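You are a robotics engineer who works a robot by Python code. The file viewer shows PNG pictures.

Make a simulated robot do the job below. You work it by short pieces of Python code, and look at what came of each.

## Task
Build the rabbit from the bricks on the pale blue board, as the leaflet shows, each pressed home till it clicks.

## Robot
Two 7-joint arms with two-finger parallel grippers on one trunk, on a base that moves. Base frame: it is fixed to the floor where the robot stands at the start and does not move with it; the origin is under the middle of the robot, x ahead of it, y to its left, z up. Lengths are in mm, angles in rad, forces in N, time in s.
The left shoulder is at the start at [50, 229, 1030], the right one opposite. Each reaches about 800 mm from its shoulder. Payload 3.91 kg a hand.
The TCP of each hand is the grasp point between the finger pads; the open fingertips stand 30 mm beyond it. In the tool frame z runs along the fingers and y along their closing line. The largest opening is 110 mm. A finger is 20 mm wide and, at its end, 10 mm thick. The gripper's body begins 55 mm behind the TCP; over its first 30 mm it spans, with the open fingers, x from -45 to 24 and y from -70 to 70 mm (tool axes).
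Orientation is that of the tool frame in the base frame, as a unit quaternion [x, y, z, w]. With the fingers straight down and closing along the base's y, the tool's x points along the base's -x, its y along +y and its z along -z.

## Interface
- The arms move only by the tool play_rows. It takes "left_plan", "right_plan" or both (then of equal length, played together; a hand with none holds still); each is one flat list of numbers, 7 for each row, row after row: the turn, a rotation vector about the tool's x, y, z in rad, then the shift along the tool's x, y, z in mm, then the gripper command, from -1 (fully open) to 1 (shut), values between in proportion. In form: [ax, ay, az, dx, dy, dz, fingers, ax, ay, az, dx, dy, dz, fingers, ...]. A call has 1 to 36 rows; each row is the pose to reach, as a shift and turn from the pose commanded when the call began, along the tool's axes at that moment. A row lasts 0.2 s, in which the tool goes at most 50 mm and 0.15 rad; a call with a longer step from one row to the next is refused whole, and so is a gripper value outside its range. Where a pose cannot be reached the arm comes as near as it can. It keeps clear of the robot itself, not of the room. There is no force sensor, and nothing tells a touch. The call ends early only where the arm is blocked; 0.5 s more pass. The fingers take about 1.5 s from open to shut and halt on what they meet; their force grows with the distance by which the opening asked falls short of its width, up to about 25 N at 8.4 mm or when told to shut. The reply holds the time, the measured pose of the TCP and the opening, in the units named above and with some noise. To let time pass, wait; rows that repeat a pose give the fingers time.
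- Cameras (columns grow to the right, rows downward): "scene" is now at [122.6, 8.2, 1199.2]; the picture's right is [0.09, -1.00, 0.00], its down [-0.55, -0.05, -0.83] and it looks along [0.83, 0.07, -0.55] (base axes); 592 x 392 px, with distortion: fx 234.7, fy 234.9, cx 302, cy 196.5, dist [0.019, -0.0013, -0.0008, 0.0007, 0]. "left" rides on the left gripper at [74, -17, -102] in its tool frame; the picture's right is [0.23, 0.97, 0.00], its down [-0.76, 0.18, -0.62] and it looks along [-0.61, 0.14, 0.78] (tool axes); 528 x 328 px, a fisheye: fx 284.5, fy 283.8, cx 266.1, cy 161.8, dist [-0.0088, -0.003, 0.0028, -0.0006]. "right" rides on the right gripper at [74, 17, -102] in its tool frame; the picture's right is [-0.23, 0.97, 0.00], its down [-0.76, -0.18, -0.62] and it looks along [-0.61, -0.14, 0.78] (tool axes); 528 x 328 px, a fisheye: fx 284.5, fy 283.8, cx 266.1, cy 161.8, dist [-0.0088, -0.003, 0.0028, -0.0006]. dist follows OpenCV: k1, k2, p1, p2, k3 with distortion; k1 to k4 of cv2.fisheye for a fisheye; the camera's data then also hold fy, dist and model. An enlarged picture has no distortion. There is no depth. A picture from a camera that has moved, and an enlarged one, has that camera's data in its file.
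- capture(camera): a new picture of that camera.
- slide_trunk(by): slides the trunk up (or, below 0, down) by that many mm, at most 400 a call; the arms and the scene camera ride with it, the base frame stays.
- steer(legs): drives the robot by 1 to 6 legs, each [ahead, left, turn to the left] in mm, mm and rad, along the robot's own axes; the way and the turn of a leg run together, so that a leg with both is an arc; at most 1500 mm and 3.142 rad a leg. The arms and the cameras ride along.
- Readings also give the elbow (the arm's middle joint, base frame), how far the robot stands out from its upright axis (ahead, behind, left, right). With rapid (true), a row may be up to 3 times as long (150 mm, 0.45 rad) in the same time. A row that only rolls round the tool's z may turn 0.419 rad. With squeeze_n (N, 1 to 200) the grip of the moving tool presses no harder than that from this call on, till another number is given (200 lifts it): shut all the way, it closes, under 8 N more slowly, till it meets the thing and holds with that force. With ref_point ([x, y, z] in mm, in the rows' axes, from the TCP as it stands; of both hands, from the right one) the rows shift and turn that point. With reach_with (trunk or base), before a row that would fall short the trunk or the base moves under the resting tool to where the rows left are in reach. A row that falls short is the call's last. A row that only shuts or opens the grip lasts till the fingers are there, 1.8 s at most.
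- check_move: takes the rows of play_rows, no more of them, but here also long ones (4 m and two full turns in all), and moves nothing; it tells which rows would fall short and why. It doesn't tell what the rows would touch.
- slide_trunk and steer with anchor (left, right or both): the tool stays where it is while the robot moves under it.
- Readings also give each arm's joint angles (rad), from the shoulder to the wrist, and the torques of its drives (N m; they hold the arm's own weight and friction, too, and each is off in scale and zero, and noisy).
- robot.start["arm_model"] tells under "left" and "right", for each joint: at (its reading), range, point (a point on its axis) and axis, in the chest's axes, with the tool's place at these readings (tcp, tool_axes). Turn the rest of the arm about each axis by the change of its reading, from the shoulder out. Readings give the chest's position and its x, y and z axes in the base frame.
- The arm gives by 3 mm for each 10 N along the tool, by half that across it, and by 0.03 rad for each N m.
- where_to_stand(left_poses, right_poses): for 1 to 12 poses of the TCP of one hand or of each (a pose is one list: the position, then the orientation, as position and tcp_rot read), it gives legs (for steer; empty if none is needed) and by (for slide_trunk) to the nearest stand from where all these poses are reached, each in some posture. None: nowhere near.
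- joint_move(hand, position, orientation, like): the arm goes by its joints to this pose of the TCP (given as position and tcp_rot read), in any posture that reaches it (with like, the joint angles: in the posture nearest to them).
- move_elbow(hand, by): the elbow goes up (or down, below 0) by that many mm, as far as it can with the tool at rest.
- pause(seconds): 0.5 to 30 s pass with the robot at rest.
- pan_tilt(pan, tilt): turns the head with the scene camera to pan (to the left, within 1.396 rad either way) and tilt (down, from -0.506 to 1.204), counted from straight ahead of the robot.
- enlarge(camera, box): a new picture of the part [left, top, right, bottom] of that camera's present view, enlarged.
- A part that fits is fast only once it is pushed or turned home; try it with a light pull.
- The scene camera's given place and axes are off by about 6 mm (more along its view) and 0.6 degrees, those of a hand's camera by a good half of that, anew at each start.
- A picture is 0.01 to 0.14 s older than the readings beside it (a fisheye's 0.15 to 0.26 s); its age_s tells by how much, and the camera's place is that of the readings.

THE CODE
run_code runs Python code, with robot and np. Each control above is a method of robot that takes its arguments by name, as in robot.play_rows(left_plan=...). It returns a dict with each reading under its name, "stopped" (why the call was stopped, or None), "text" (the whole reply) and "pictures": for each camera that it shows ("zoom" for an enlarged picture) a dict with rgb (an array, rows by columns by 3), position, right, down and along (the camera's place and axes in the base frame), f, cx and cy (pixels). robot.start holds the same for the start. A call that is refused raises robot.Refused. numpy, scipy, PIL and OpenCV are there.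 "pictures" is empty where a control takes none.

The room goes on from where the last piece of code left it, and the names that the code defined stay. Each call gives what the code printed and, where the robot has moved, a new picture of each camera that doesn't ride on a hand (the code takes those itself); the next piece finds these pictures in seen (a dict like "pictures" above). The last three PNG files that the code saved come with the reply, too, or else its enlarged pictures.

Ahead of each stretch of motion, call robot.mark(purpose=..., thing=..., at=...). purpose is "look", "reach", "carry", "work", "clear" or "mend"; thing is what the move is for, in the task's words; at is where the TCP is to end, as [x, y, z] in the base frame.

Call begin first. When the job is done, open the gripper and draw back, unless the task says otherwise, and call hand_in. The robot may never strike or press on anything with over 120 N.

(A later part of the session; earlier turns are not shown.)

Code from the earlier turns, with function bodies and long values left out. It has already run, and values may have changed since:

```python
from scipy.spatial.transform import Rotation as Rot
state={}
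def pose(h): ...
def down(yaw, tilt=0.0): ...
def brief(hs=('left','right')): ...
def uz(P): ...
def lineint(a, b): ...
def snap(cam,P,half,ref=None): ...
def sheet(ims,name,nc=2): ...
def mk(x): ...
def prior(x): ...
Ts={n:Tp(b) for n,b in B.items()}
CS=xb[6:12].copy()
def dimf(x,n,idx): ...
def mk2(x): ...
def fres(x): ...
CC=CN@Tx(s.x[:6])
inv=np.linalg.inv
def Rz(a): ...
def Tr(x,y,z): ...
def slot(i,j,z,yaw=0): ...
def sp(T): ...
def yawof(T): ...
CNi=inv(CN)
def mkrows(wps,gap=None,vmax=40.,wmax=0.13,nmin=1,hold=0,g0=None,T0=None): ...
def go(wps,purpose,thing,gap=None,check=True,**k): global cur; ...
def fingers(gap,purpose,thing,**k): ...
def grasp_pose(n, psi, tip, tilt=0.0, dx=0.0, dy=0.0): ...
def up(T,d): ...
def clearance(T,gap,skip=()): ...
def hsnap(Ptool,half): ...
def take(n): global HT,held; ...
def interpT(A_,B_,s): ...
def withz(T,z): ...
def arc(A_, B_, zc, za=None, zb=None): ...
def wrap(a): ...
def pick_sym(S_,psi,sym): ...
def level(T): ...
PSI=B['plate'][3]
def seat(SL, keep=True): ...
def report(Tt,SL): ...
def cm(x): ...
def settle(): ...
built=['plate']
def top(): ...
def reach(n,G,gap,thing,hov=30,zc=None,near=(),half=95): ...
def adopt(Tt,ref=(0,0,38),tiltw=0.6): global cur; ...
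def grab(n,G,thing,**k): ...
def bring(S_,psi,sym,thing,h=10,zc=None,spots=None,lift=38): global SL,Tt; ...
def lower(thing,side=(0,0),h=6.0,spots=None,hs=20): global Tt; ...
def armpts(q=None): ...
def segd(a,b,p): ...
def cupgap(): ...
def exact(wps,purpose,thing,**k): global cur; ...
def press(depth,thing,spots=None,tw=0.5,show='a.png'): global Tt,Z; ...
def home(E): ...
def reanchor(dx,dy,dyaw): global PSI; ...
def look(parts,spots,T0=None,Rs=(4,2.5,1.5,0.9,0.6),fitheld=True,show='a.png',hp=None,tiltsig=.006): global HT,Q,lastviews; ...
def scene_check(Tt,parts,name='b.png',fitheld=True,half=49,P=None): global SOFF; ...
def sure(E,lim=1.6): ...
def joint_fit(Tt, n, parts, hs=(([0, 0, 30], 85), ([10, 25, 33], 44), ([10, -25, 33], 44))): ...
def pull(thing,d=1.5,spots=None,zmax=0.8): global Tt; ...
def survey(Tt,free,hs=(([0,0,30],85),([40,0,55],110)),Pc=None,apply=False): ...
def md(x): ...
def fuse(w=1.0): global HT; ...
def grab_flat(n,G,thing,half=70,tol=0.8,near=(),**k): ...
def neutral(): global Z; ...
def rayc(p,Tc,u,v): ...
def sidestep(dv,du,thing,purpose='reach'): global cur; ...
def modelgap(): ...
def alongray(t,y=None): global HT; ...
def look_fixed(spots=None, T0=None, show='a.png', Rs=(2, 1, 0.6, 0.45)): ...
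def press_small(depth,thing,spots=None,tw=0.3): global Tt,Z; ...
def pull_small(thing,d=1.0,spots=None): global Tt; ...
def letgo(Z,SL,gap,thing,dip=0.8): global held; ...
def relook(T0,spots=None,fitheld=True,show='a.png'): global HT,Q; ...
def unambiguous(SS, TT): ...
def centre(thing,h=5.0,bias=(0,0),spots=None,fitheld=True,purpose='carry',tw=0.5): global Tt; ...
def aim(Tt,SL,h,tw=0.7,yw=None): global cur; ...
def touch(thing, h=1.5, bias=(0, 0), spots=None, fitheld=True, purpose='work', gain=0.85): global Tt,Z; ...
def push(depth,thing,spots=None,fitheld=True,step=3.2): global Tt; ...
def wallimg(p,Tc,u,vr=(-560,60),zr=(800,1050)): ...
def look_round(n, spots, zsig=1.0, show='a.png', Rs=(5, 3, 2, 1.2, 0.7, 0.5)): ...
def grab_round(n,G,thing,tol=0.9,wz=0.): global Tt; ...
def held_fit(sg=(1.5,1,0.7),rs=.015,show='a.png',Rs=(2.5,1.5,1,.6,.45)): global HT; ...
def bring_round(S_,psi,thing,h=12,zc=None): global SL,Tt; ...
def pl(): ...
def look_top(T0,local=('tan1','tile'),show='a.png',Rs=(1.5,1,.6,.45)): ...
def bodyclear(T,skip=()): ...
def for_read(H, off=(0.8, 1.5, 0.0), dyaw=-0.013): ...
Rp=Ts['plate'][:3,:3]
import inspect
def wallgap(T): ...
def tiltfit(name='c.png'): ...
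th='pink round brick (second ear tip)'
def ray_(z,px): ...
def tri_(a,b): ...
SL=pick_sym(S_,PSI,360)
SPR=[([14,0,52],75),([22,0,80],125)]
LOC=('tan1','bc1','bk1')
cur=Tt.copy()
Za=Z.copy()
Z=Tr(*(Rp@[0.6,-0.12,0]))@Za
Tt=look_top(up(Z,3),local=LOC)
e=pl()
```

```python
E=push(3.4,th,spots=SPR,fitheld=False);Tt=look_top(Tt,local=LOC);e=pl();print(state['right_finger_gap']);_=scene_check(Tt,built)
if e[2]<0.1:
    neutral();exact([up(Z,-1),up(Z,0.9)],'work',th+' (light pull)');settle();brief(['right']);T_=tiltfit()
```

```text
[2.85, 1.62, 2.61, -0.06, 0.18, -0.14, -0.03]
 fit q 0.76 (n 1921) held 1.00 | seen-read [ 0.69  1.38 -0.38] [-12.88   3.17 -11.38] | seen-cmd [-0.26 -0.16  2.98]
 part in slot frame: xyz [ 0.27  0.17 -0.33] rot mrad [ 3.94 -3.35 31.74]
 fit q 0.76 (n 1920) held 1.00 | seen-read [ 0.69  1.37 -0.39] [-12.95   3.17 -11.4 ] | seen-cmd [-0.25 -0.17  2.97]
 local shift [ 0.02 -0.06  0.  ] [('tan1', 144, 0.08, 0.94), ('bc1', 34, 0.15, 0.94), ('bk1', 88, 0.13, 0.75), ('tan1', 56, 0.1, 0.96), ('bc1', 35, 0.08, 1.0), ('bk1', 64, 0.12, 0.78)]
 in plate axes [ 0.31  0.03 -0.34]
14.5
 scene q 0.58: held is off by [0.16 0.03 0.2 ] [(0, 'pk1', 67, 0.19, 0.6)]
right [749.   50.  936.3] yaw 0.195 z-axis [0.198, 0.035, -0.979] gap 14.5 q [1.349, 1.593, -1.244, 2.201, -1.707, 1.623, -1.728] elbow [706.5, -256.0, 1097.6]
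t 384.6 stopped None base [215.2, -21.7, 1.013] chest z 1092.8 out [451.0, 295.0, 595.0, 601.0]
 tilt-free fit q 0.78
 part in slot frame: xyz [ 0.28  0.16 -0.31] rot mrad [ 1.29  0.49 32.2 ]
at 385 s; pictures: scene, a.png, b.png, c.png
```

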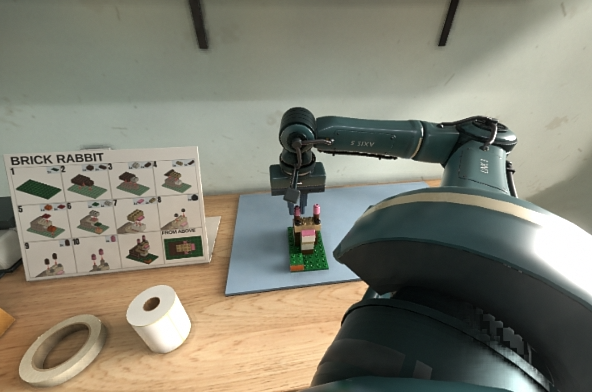

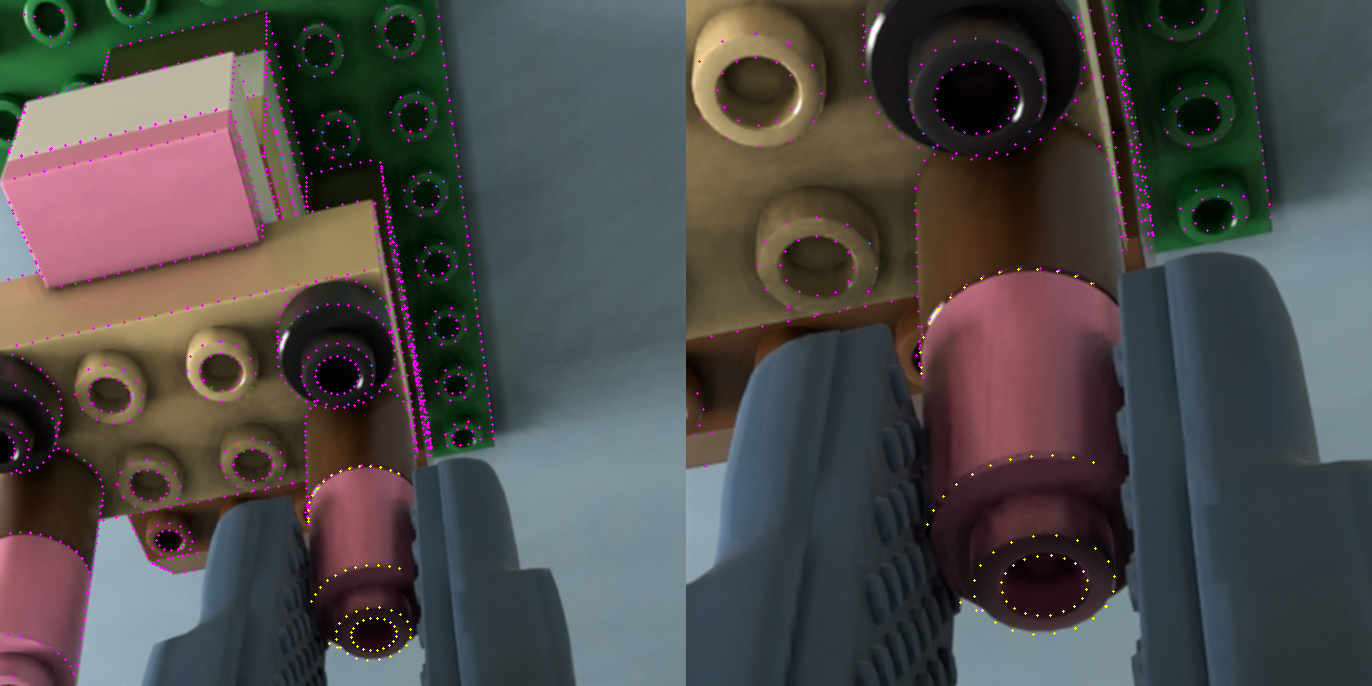

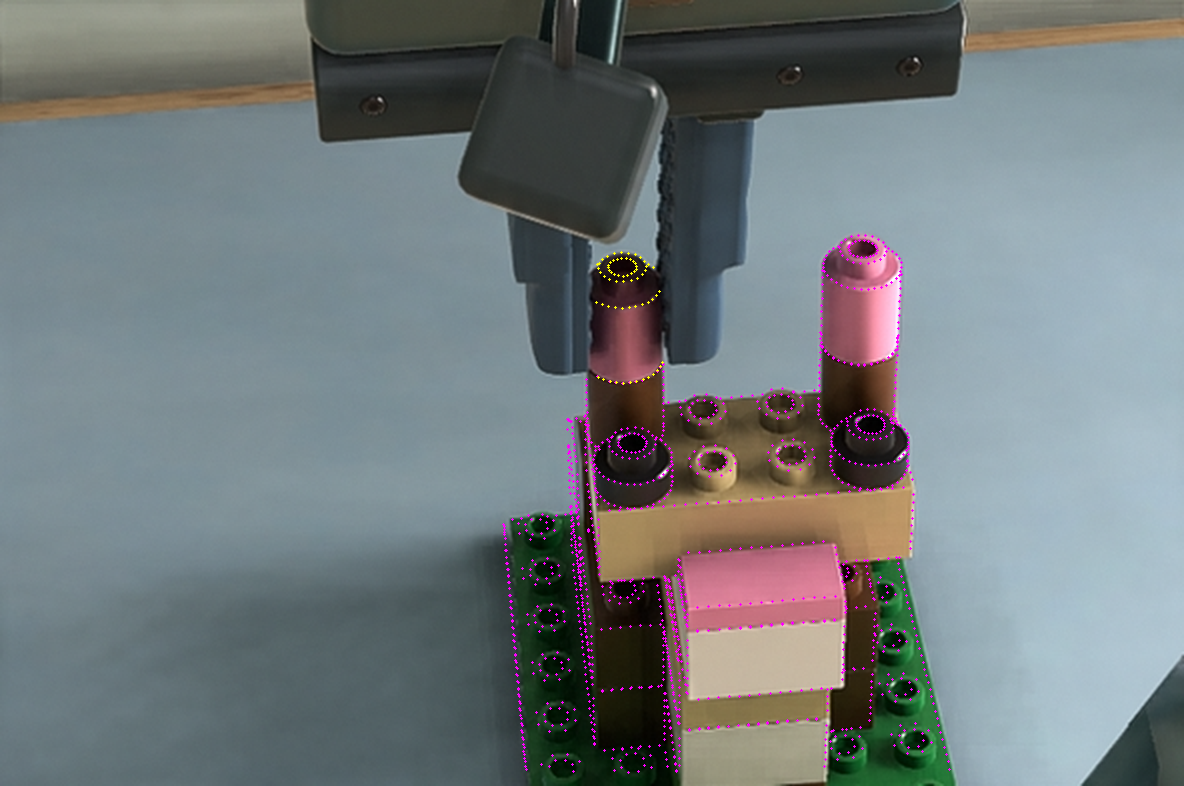

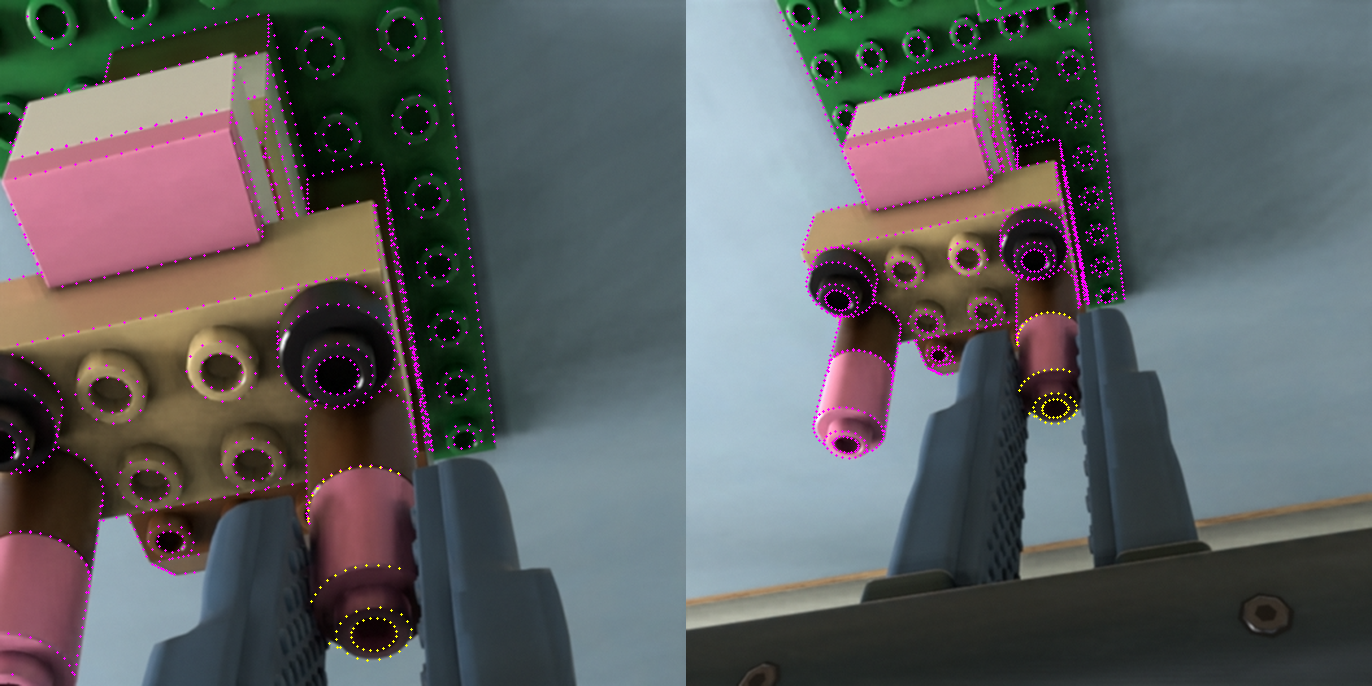

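```python
def scene_pose(name=None):
    sv=snap('scene',Ts['tan1'][:3,3]-[0,0,25],60);sv['occ']=[(Tt,handprims(state['right_finger_gap']))];Tc=camT(sv)@Tx(CS);P0=Ts['plate'][:3,3];best=None
    for a0 in(0,.012,-.012):
        def model(x):
            D=Tr(*P0)@Tx(x)@Tr(*(-P0));return [inv(D)@Tc],[Ts]
        x,info=fit([sv],model,np.array([0,-3.5+a0*100,0,a0,0,0]),[built],Rs=(3,2,1.2,.8),xs=[1,1,1,.005,.005,.005],prior=lambda x:x/np.array([8,8,1.,.05,.05,.05]))
        q=sum(i[2]*i[4] for i in info)/sum(i[2] for i in info)
        if best is None or q>best[0]: best=(q,x)
    q,x=best;print(' scene: q %.2f shift'%q,x[:3],'rot mrad',x[3:]*1000)
    if name: overlay(sv,model(x)[0][0],Ts,built,2).save(name)
scene_pose()
exact([up(Z,1.9)],'work',th+' (light pull)');settle();brief(['right']);T_=tiltfit();scene_pose('b.png')
```

```text
scene: q 0.66 shift [-1.64 -4.72  2.61] rot mrad [ -8.31   1.28 -13.63]
right [750.8  51.5 937.2] yaw 0.195 z-axis [0.198, 0.035, -0.979] gap 14.5 q [1.351, 1.593, -1.243, 2.197, -1.705, 1.627, -1.731] elbow [706.5, -256.0, 1097.6]
t 386.2 stopped None base [215.2, -21.7, 1.013] chest z 1092.8 out [451.0, 295.0, 595.0, 601.0]
 tilt-free fit q 0.77
 part in slot frame: xyz [ 0.29  0.31 -0.29] rot mrad [-11.67  -3.81  36.94]
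 scene: q 0.66 shift [-1.09 -3.1   3.41] rot mrad [  5.18   5.72 -18.79]
at 386 s; pictures: scene, c.png, b.png
```

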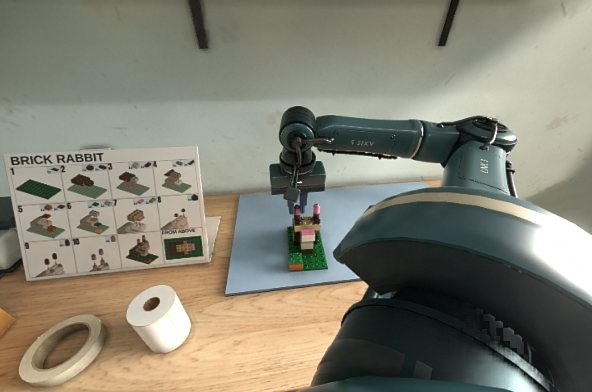

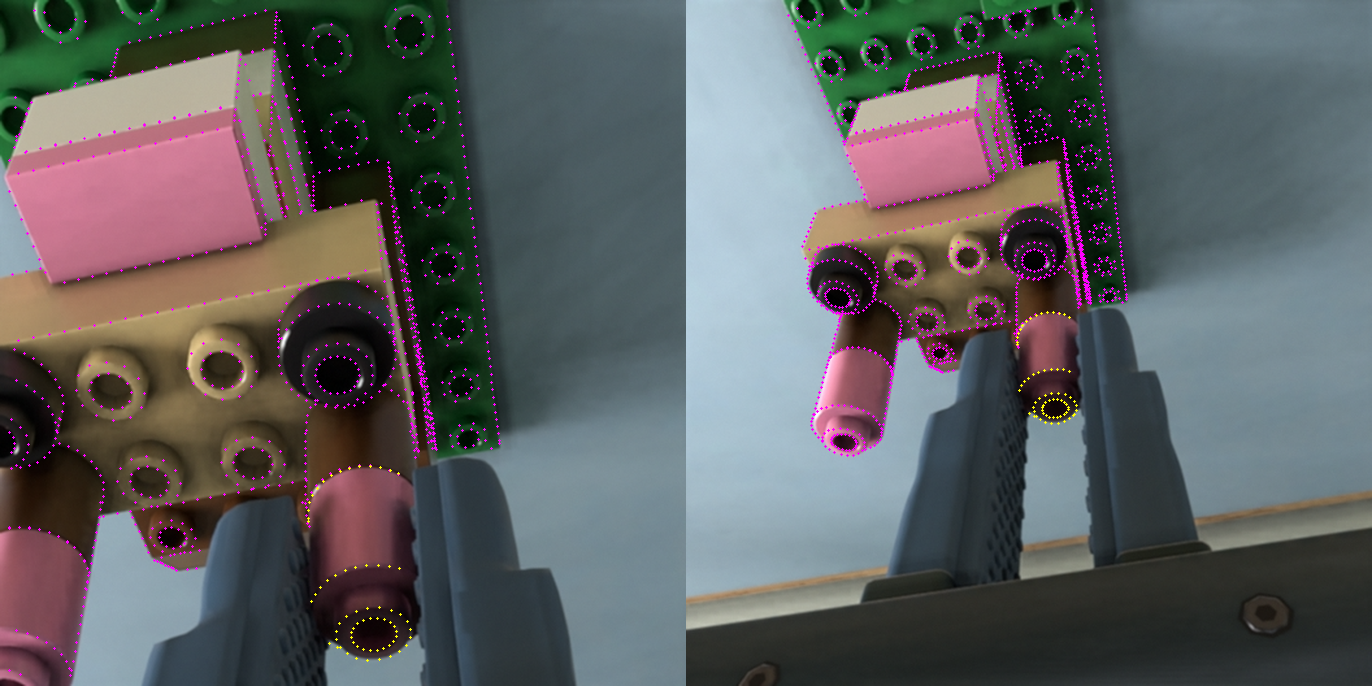

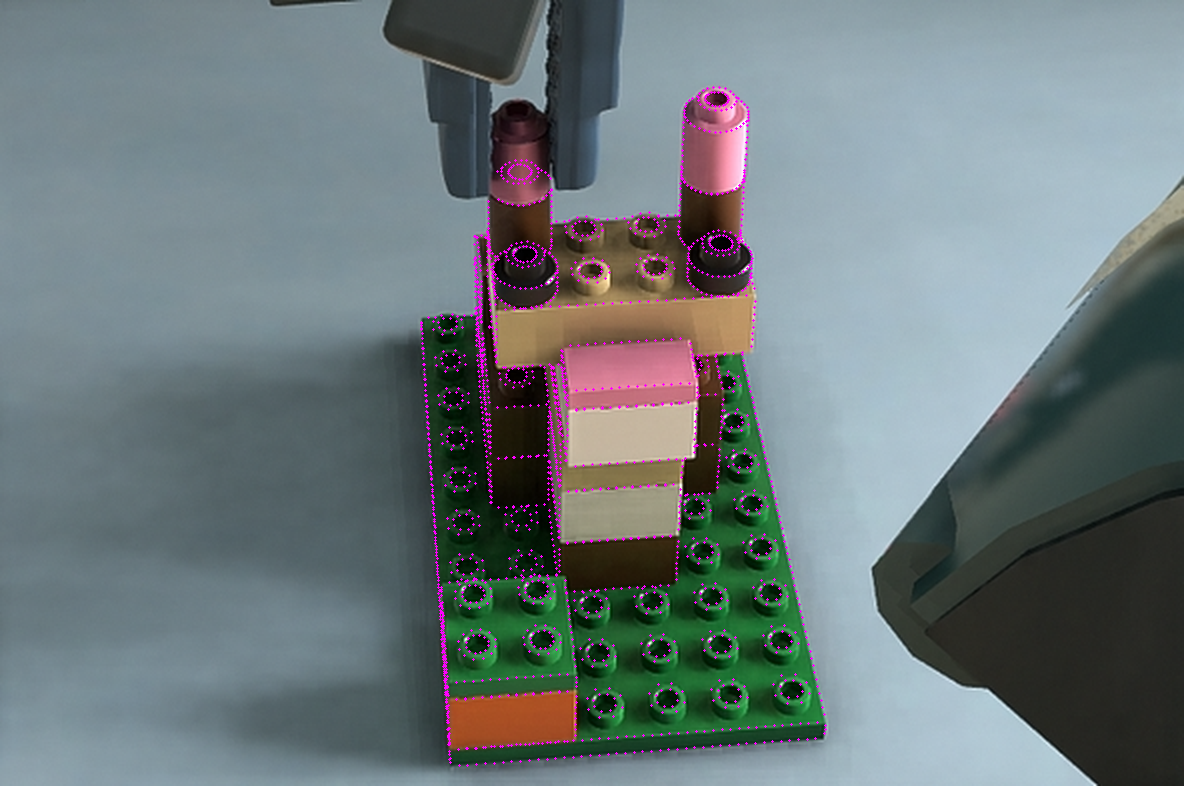

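```python
letgo(Z,SL,23,th,dip=1.0)
go([up(Z,12),up(Z,32)],'clear',th,gap=26);settle();brief(['right'])
SPF=[([30,-20,80],85),([35,-10,110],125)]
Tt=look(built,SPF,T0=cur,Rs=(4,2.5,1.5,.9,.6),fitheld=False,show='a.png')
_=survey(Tt,['pk1','pk2','bc1','bc2','bk1','bk2','tan1','tile','w23'],hs=SPF,Pc=Ts['tan1'][:3,3]-[0,0,10]);scene_pose('b.png')
```

```text
right [750.1  51.8 969. ] yaw 0.195 z-axis [0.198, 0.039, -0.979] gap 25.5 q [1.396, 1.58, -1.171, 2.183, -1.644, 1.723, -1.742] elbow [707.4, -254.1, 1097.8]
t 388.9 stopped None base [215.2, -21.7, 1.013] chest z 1092.8 out [451.0, 295.0, 595.0, 601.0]
 fit q 0.72 (n 2545) held 1.00 | seen-read [-1.6   0.53 -0.2 ] [-10.33   1.61 -14.92] | seen-cmd [-0.92 -0.62  1.14]
  pk1 [ 0.93  0.73 -0.78] [(114, 0.11, 0.86), (112, 0.14, 0.78), (108, 0.15, 0.82)]
  pk2 [ 0.71  0.91 -0.13] [(106, 0.12, 0.92), (112, 0.12, 0.83), (108, 0.13, 0.8)]
  bc1 [ 0.6   0.73 -0.13] [(43, 0.08, 0.88), (42, 0.07, 0.83), (45, 0.15, 0.87)]
  bc2 [ 0.88  0.61 -0.17] [(55, 0.1, 0.91), (55, 0.19, 0.78), (53, 0.21, 0.66)]
  bk1 [ 0.71  0.82 -0.76] [(82, 0.12, 0.78), (81, 0.19, 0.62), (88, 0.26, 0.62)]
  bk2 [ 0.63  0.5  -0.4 ] [(92, 0.14, 0.77), (89, 0.22, 0.63), (94, 0.3, 0.5)]
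  tan1 [ 0.49  0.63 -0.4 ] [(160, 0.07, 0.88), (157, 0.12, 0.82), (161, 0.16, 0.73)]
  tile [ 0.37  0.18 -0.61] [(59, 0.07, 0.95), (59, 0.14, 0.9), (56, 0.11, 0.89)]
  w23 [0.21 0.23 0.05] [(50, 0.06, 0.88), (50, 0.18, 0.78), (39, 0.07, 1.0)]
 scene: q 0.68 shift [-1.1 -4.6  2.6] rot mrad [ -8.04   1.34 -14.57]
at 389 s; pictures: scene, a.png, b.png
```

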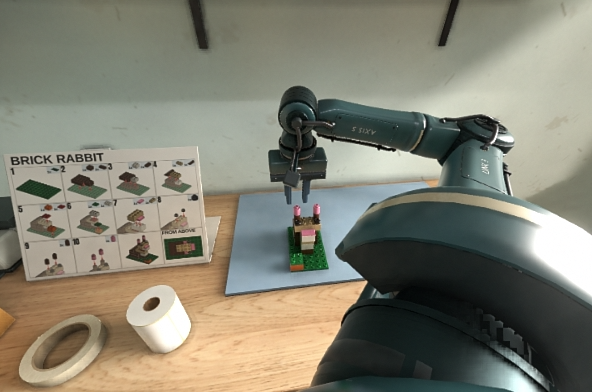

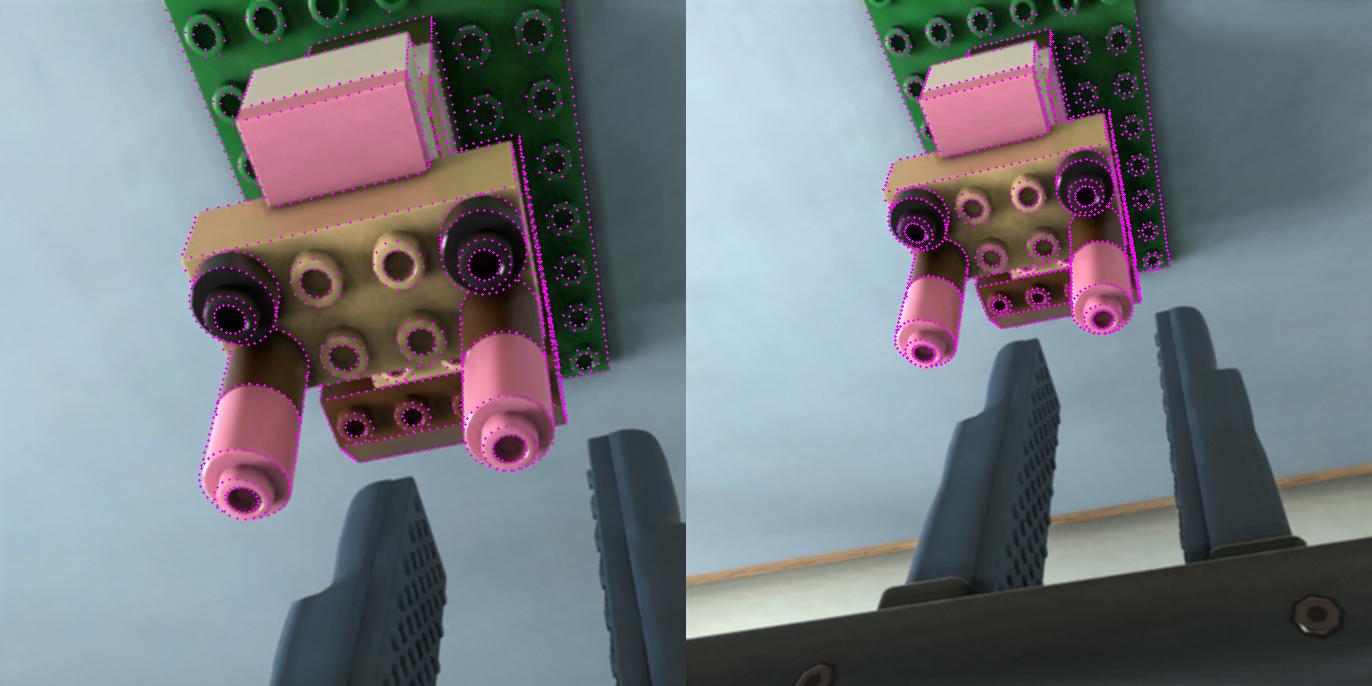

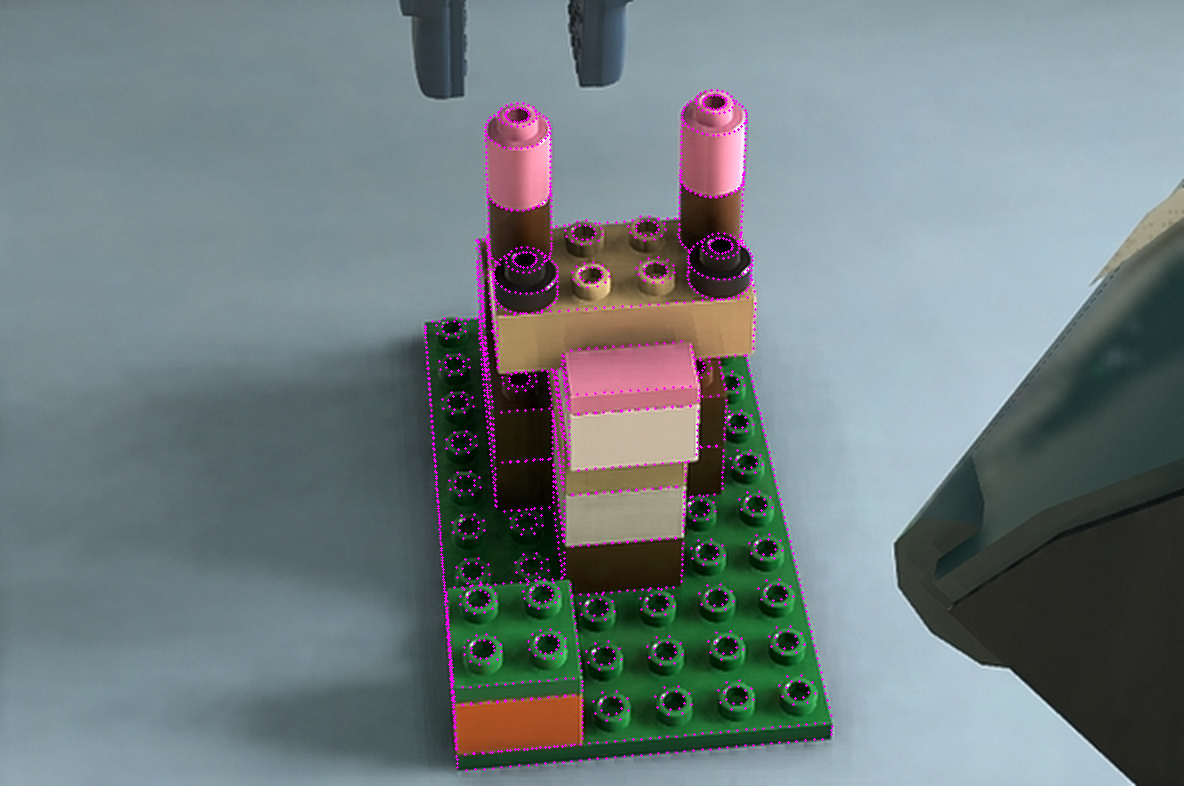

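```python
print(built)
for k in built: print(k,(inv(Ts['plate'])@Ts[k])[:3,3].round(1),GE[k]['h'])
gap=state['right_finger_gap']
def views():
    vs=[hsnap(ap(inv(Tt),(Ts['tan1'][:3,3]+[0,0,15])[None])[0],70),hsnap(ap(inv(Tt),(Ts['plate'][:3,3]+[-20,0,20])[None])[0],85)]
    ss=[snap('scene',Ts['tan1'][:3,3]+[0,-3,5],49),snap('scene',Ts['plate'][:3,3]+[-25,-3,30],49)]
    for p in vs+ss: p['occ']=[(Tt,handprims(gap))]
    return vs,ss
vs,ss=views()
sheet([overlay(p,Tt@CC,Ts,[],1.3) for p in vs],'a.png')
overlay(ss[0],camT(ss[0]),Ts,[],2).save('b.png');overlay(ss[1],camT(ss[1]),Ts,[],2).save('c.png')
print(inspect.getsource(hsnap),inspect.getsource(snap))
```

```text
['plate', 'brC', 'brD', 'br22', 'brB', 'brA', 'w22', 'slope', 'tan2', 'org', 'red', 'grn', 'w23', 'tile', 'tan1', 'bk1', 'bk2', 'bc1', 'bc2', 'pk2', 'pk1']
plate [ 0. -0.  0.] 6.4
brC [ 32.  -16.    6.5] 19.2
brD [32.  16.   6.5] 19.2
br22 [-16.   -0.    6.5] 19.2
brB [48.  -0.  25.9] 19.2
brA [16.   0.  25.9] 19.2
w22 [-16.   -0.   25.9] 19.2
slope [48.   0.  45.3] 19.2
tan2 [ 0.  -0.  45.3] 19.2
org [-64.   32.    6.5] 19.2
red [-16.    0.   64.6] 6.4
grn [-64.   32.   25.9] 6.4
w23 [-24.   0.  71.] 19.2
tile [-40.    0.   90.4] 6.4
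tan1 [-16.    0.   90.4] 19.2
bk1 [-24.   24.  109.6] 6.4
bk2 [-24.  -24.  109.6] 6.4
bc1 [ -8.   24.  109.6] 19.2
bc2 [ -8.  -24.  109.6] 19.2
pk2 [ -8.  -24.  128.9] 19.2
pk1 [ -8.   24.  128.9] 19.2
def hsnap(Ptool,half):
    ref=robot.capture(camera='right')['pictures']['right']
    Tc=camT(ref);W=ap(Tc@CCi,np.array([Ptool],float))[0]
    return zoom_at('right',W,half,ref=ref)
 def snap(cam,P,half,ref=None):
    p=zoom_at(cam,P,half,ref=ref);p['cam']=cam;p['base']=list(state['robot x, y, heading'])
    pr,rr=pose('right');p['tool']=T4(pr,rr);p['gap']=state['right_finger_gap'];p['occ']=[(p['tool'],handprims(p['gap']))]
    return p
at 389 s; pictures: a.png, b.png, c.png
```

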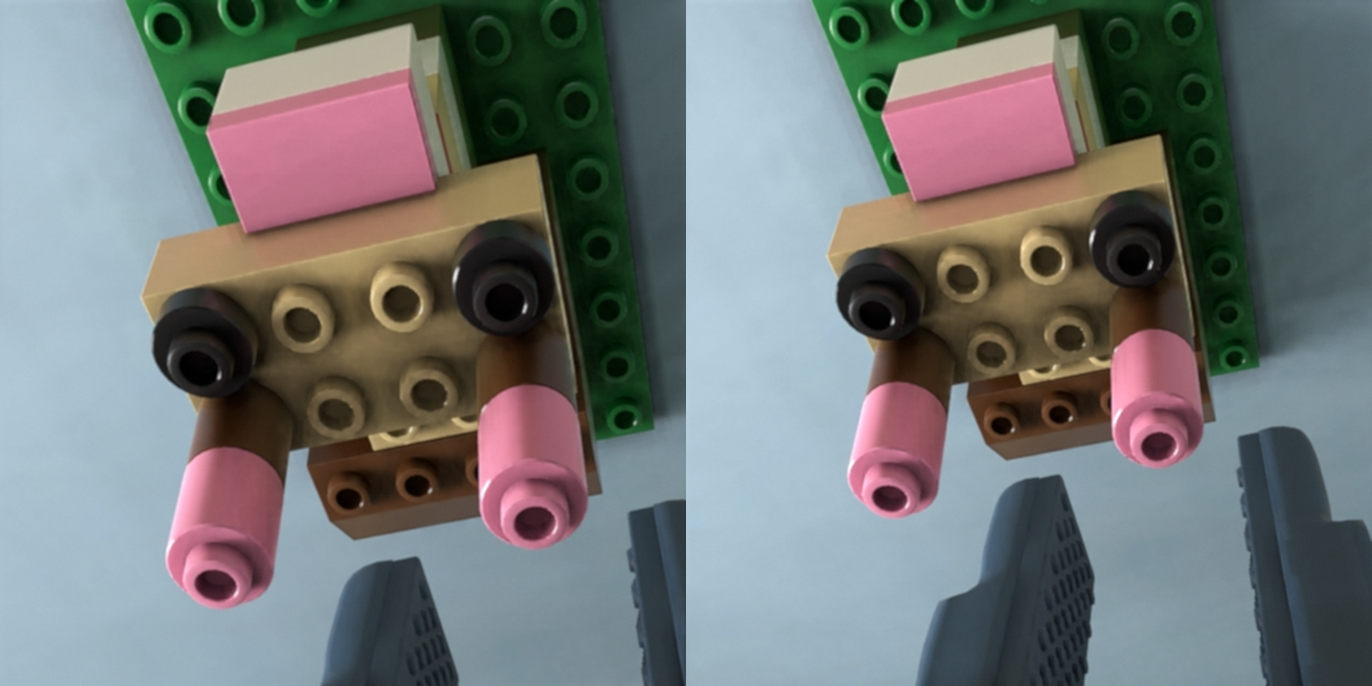

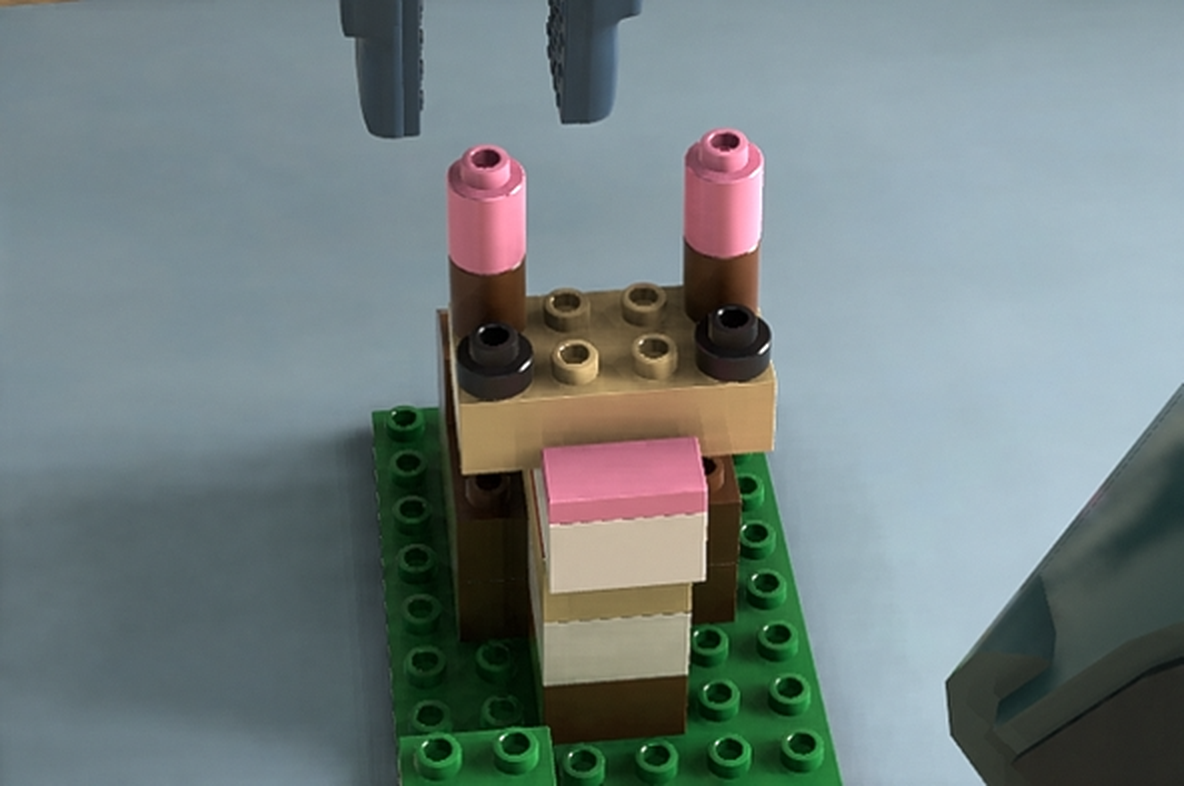

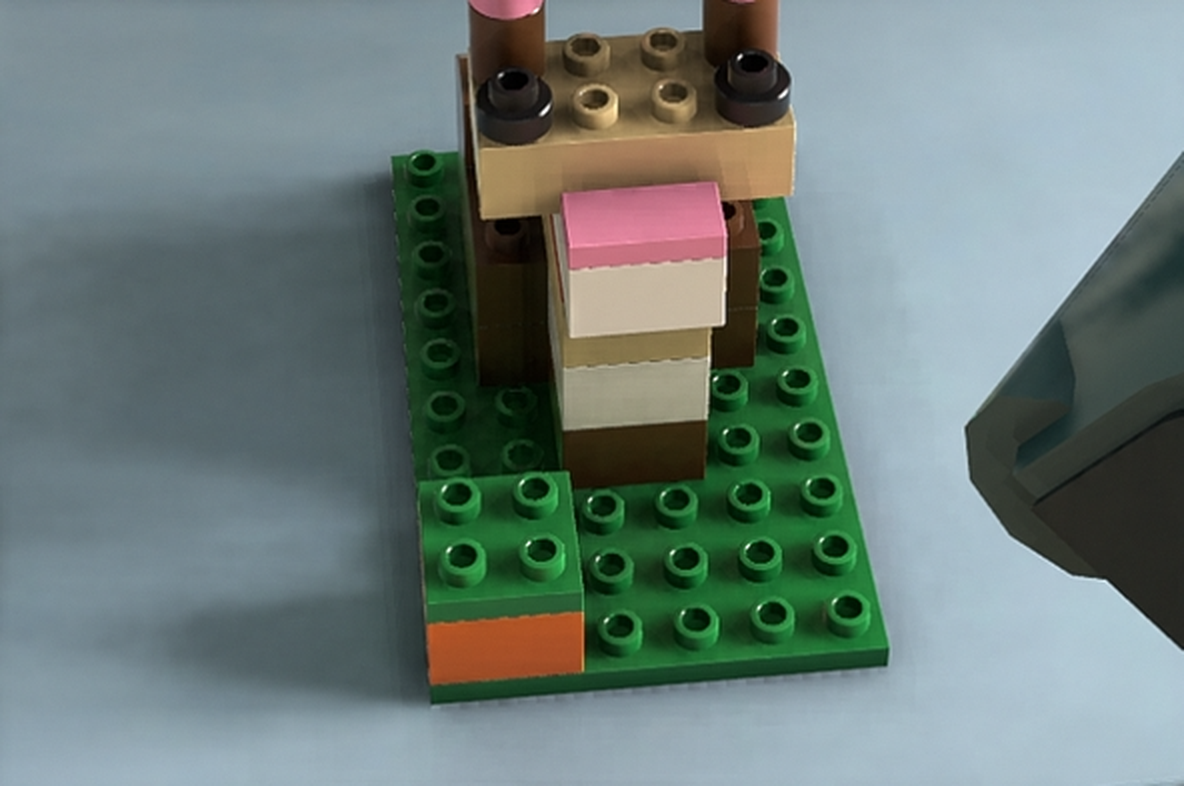

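```python
low=['plate','brC','brD','brB','brA','slope','org','grn'];col=['br22','w22','tan2','red'];muz=['w23','tile'];head=['tan1','bk1','bk2','bc1','bc2','pk1','pk2']
PL=Ts['plate'];P0=PL[:3,3]
def about(P,rv): return Tr(*P)@T4([0,0,0],Rot.from_rotvec(PL[:3,:3]@rv))@Tr(*(-P))
S0=Tr(*P0)@Tx([-1.1,-4.6,2.6,-.008,.0013,-.0146])@Tr(*(-P0))
def groupfit(vs,ss,reps=1):
    Tcs=[inv(S0)@camT(p)@Tx(CS) for p in ss]
    def model(x):
        TT=dict(Ts)
        for g_,o in((col,18),(muz,22),(head,26)):
            C=Ts[g_[0]][:3,3];D=Tr(*(PL[:3,:3]@x[o:o+3]))@about(C,[x[o+3],0,0])
            for k in g_: TT[k]=D@Ts[k]
        Dh=Tr(*P0)@Tx(x[:6])@Tr(*(-P0));Ds=[Tr(*P0)@Tx(x[6+6*i:12+6*i])@Tr(*(-P0)) for i in range(2)]
        return [inv(Dh)@Tt@CC]*len(vs)+[inv(Ds[i])@Tcs[i] for i in range(2)],[TT]*(len(vs)+2)
    sg=np.r_[[2,2,2,.02,.02,.02]*3,[.5,1,.5,.02]*3]
    x,info=fit(vs+ss,model,np.zeros(30),[built]*(len(vs)+2),Rs=(1.5,1,.6,.45),xs=sg/2,prior=lambda x:np.r_[x/sg,(x[6:12]-x[12:18])/np.array([.7,.7,.7,.002,.002,.002])])
    for nm_,o in(('neck',18),('muzzle',22),('head',26)): print(nm_,x[o:o+3].round(2),'roll mrad %.1f'%(x[o+3]*1000))
    Dh=Tr(*P0)@Tx(x[:6])@Tr(*(-P0));Th=inv(Dh)@Tt;Tread=camT(vs[0])@CNi
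    print(' base group: hand seen-read',Rot.from_matrix((inv(Tread)@Th)[:3,:3]).as_rotvec()*1000,'scene rot',(x[9:12]+[-.008,.0013,-.0146])*1000,'q %.2f'%(sum(i[2]*i[4] for i in info)/sum(i[2] for i in info)))
for i in range(3):
    vs,ss=views();groupfit(vs,ss)
```

```text
neck [ 0.09 -0.02  0.  ] roll mrad -1.3
muzzle [ 0.2   0.24 -0.29] roll mrad -7.2
head [ 0.37  0.63 -0.25] roll mrad -9.1
 base group: hand seen-read [ -1.86   3.52 -15.2 ] scene rot [ -0.06   2.38 -12.71] q 0.82
neck [ 0.09 -0.03 -0.  ] roll mrad -1.5
muzzle [ 0.2   0.24 -0.29] roll mrad -7.3
head [ 0.37  0.63 -0.25] roll mrad -9.1
 base group: hand seen-read [ -1.87   3.55 -15.25] scene rot [ -0.07   2.33 -12.72] q 0.82
neck [ 0.09 -0.03 -0.  ] roll mrad -1.5
muzzle [ 0.2   0.24 -0.29] roll mrad -7.0
head [ 0.37  0.63 -0.26] roll mrad -9.0
 base group: hand seen-read [ -1.86   3.48 -15.14] scene rot [ -0.12   2.39 -12.66] q 0.82
at 389 s; pictures: 1574_zoom.png, 1576_zoom.png, 1578_zoom.png
```

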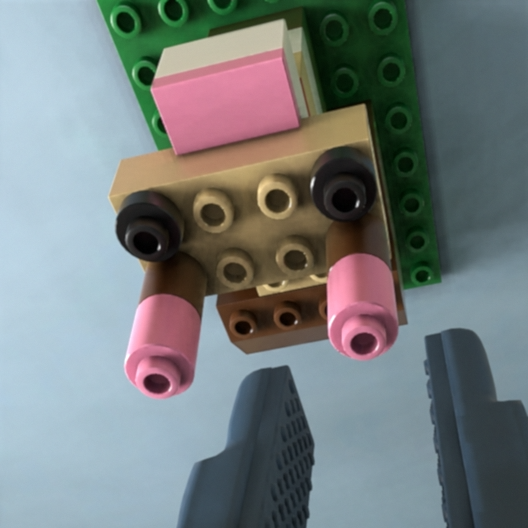

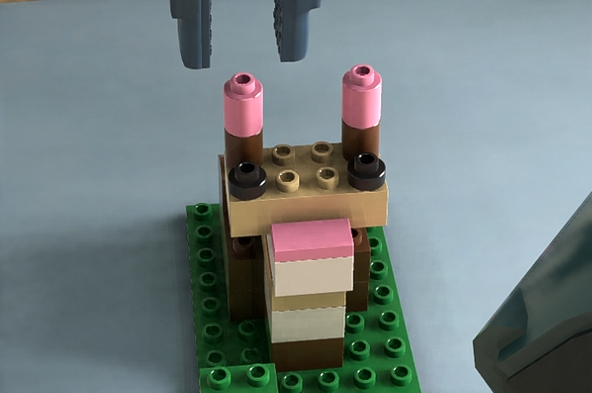

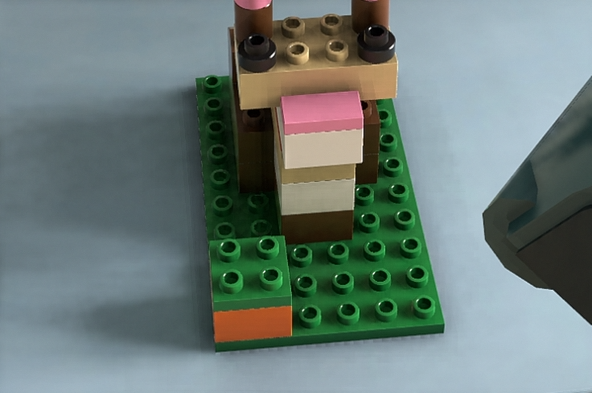

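```python
Pp=ap(PL,np.array([[-28.,-1.0,109.6+4.4]]))[0];Zp=T4(Pp,down(PSI,0))@Tr(0,0,-30)
for h_ in(0,5,10,19,30,45): print(h_,clearance(up(Zp,h_),0.5,skip=('tan1',)),bodyclear(up(Zp,h_)))
cur=T4(Tt[:3,3],T4(*pose('right'))[:3,:3]);cur=T4(Tt[:3,3],Rot.from_euler('z',-0.015).as_matrix()@cur[:3,:3])
w=[withz(interpT(cur,Zp,.7),cur[2,3]-1),up(Zp,44),up(Zp,20)]
print([clearance(x,26) for x in [cur]+w[:2]])
robot.check_move(right_plan=mkrows(w,0)[0])['text']
go(w[:2],'mend',"rabbit's head (press home again)",gap=0,vmax=12,wmax=0.06,hold=0)
print(state['right_finger_gap']);brief(['right'])
```

```text
0 {'bk1': 7.3, 'bk2': 5.2, 'bc1': 7.2, 'bc2': 7.2, 'pk2': 4.5, 'pk1': 5.6} {'body': (46.9, 'pk1'), 'cam': (69.9, 'pk1')}
5 {'bk1': 7.3, 'bk2': 5.2, 'bc1': 8.7, 'bc2': 8.1, 'pk2': 4.5, 'pk1': 5.6} {'body': (51.9, 'pk1'), 'cam': (74.9, 'pk1')}
10 {'bk1': 8.0, 'bk2': 8.0, 'bc1': 10.2, 'bc2': 8.6, 'pk2': 4.5, 'pk1': 5.6} {'body': (56.9, 'pk1'), 'cam': (79.9, 'pk1')}
19 {'bk1': 12.9, 'bk2': 12.9, 'bc1': 10.2, 'bc2': 8.6, 'pk2': 6.9, 'pk1': 6.9} {'body': (65.9, 'pk1'), 'cam': (88.9, 'pk1')}
30 {'bc1': 13.0, 'bc2': 11.7, 'pk2': 8.6, 'pk1': 10.1} {'body': (76.9, 'pk1'), 'cam': (99.9, 'pk1')}
45 {'pk2': 10.9, 'pk1': 10.9} {'body': (91.9, 'pk1'), 'cam': (114.9, 'pk1')}
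[{'pk1': 14.8}, {}, {'pk2': 5.9, 'pk1': 5.9}]
0.0
right [741.1  24.6 957.7] yaw 0.196 z-axis [-0.004, 0.002, -1.0] gap 0.0 q [1.37, 1.648, -1.187, 2.114, -1.457, 1.719, -1.847] elbow [698.9, -268.7, 1100.8]
t 390.2 stopped None base [215.2, -21.7, 1.013] chest z 1092.8 out [451.0, 295.0, 595.0, 600.0]
at 390 s; pictures: scene
```

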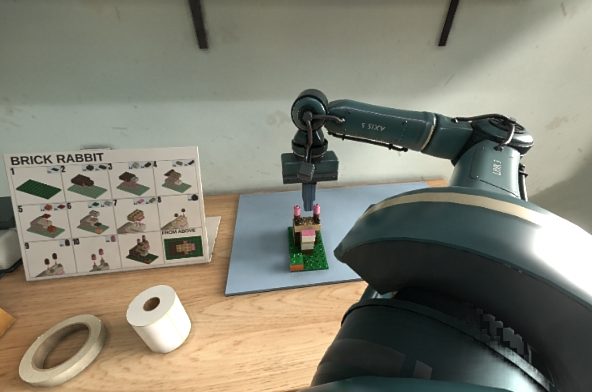

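```python
settle()
SPG=[([5,0,70],80),([15,0,100],125)]
Tt=look(built,SPG,T0=cur,Rs=(4,2.5,1.5,.9,.6),fitheld=False,show='c.png')
tip=lambda T:ap(inv(PL),ap(T,np.array([[0,0,30.]])))[0]
print(tip(Tt));assert Q['q']>0.65
adopt(Tt,ref=(0,0,30),tiltw=0)
go([up(Zp,34),up(Zp,18),up(Zp,4)],'mend',"rabbit's head (press home again)",vmax=12);settle()
SPG=[([5,0,40],70),([15,0,70],120)]
Tt=look(built,SPG,T0=cur,Rs=(3,2,1.2,.7,.5),fitheld=False,show='a.png');print(tip(Tt),clearance(Tt,0.5));brief(['right'])
overlay(snap('scene',Ts['tan1'][:3,3]+[0,-3,15],49),np.eye(4),Ts,[],2).save('b.png')
```

```text
fit q 0.75 (n 2160) held 1.00 | seen-read [-0.26  2.49 -0.36] [ -6.83  -0.83 -14.15] | seen-cmd [ 1.26 -0.27 -0.55]
[-26.93  -1.25 157.45]
 seen-cmd rot (base axes, mrad) [ 7.32  5.23 28.91]
 fit q 0.78 (n 1743) held 1.00 | seen-read [-0.51  1.45  0.36] [ -6.42   0.19 -14.74] | seen-cmd [-0.17 -0.44 -0.64]
[-28.36  -1.17 117.36] {'tan1': 3.6, 'bk1': 7.4, 'bk2': 5.0, 'bc1': 9.2, 'bc2': 7.5, 'pk2': 4.5, 'pk1': 6.1}
right [739.6  25.3 918.1] yaw 0.164 z-axis [-0.002, 0.002, -1.0] gap 0.0 q [1.293, 1.667, -1.255, 2.138, -1.525, 1.588, -1.819] elbow [696.4, -273.8, 1101.9]
t 392.4 stopped None base [215.2, -21.7, 1.013] chest z 1092.8 out [451.0, 295.0, 595.0, 600.0]
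at 392 s; pictures: scene, c.png, a.png, b.png
```

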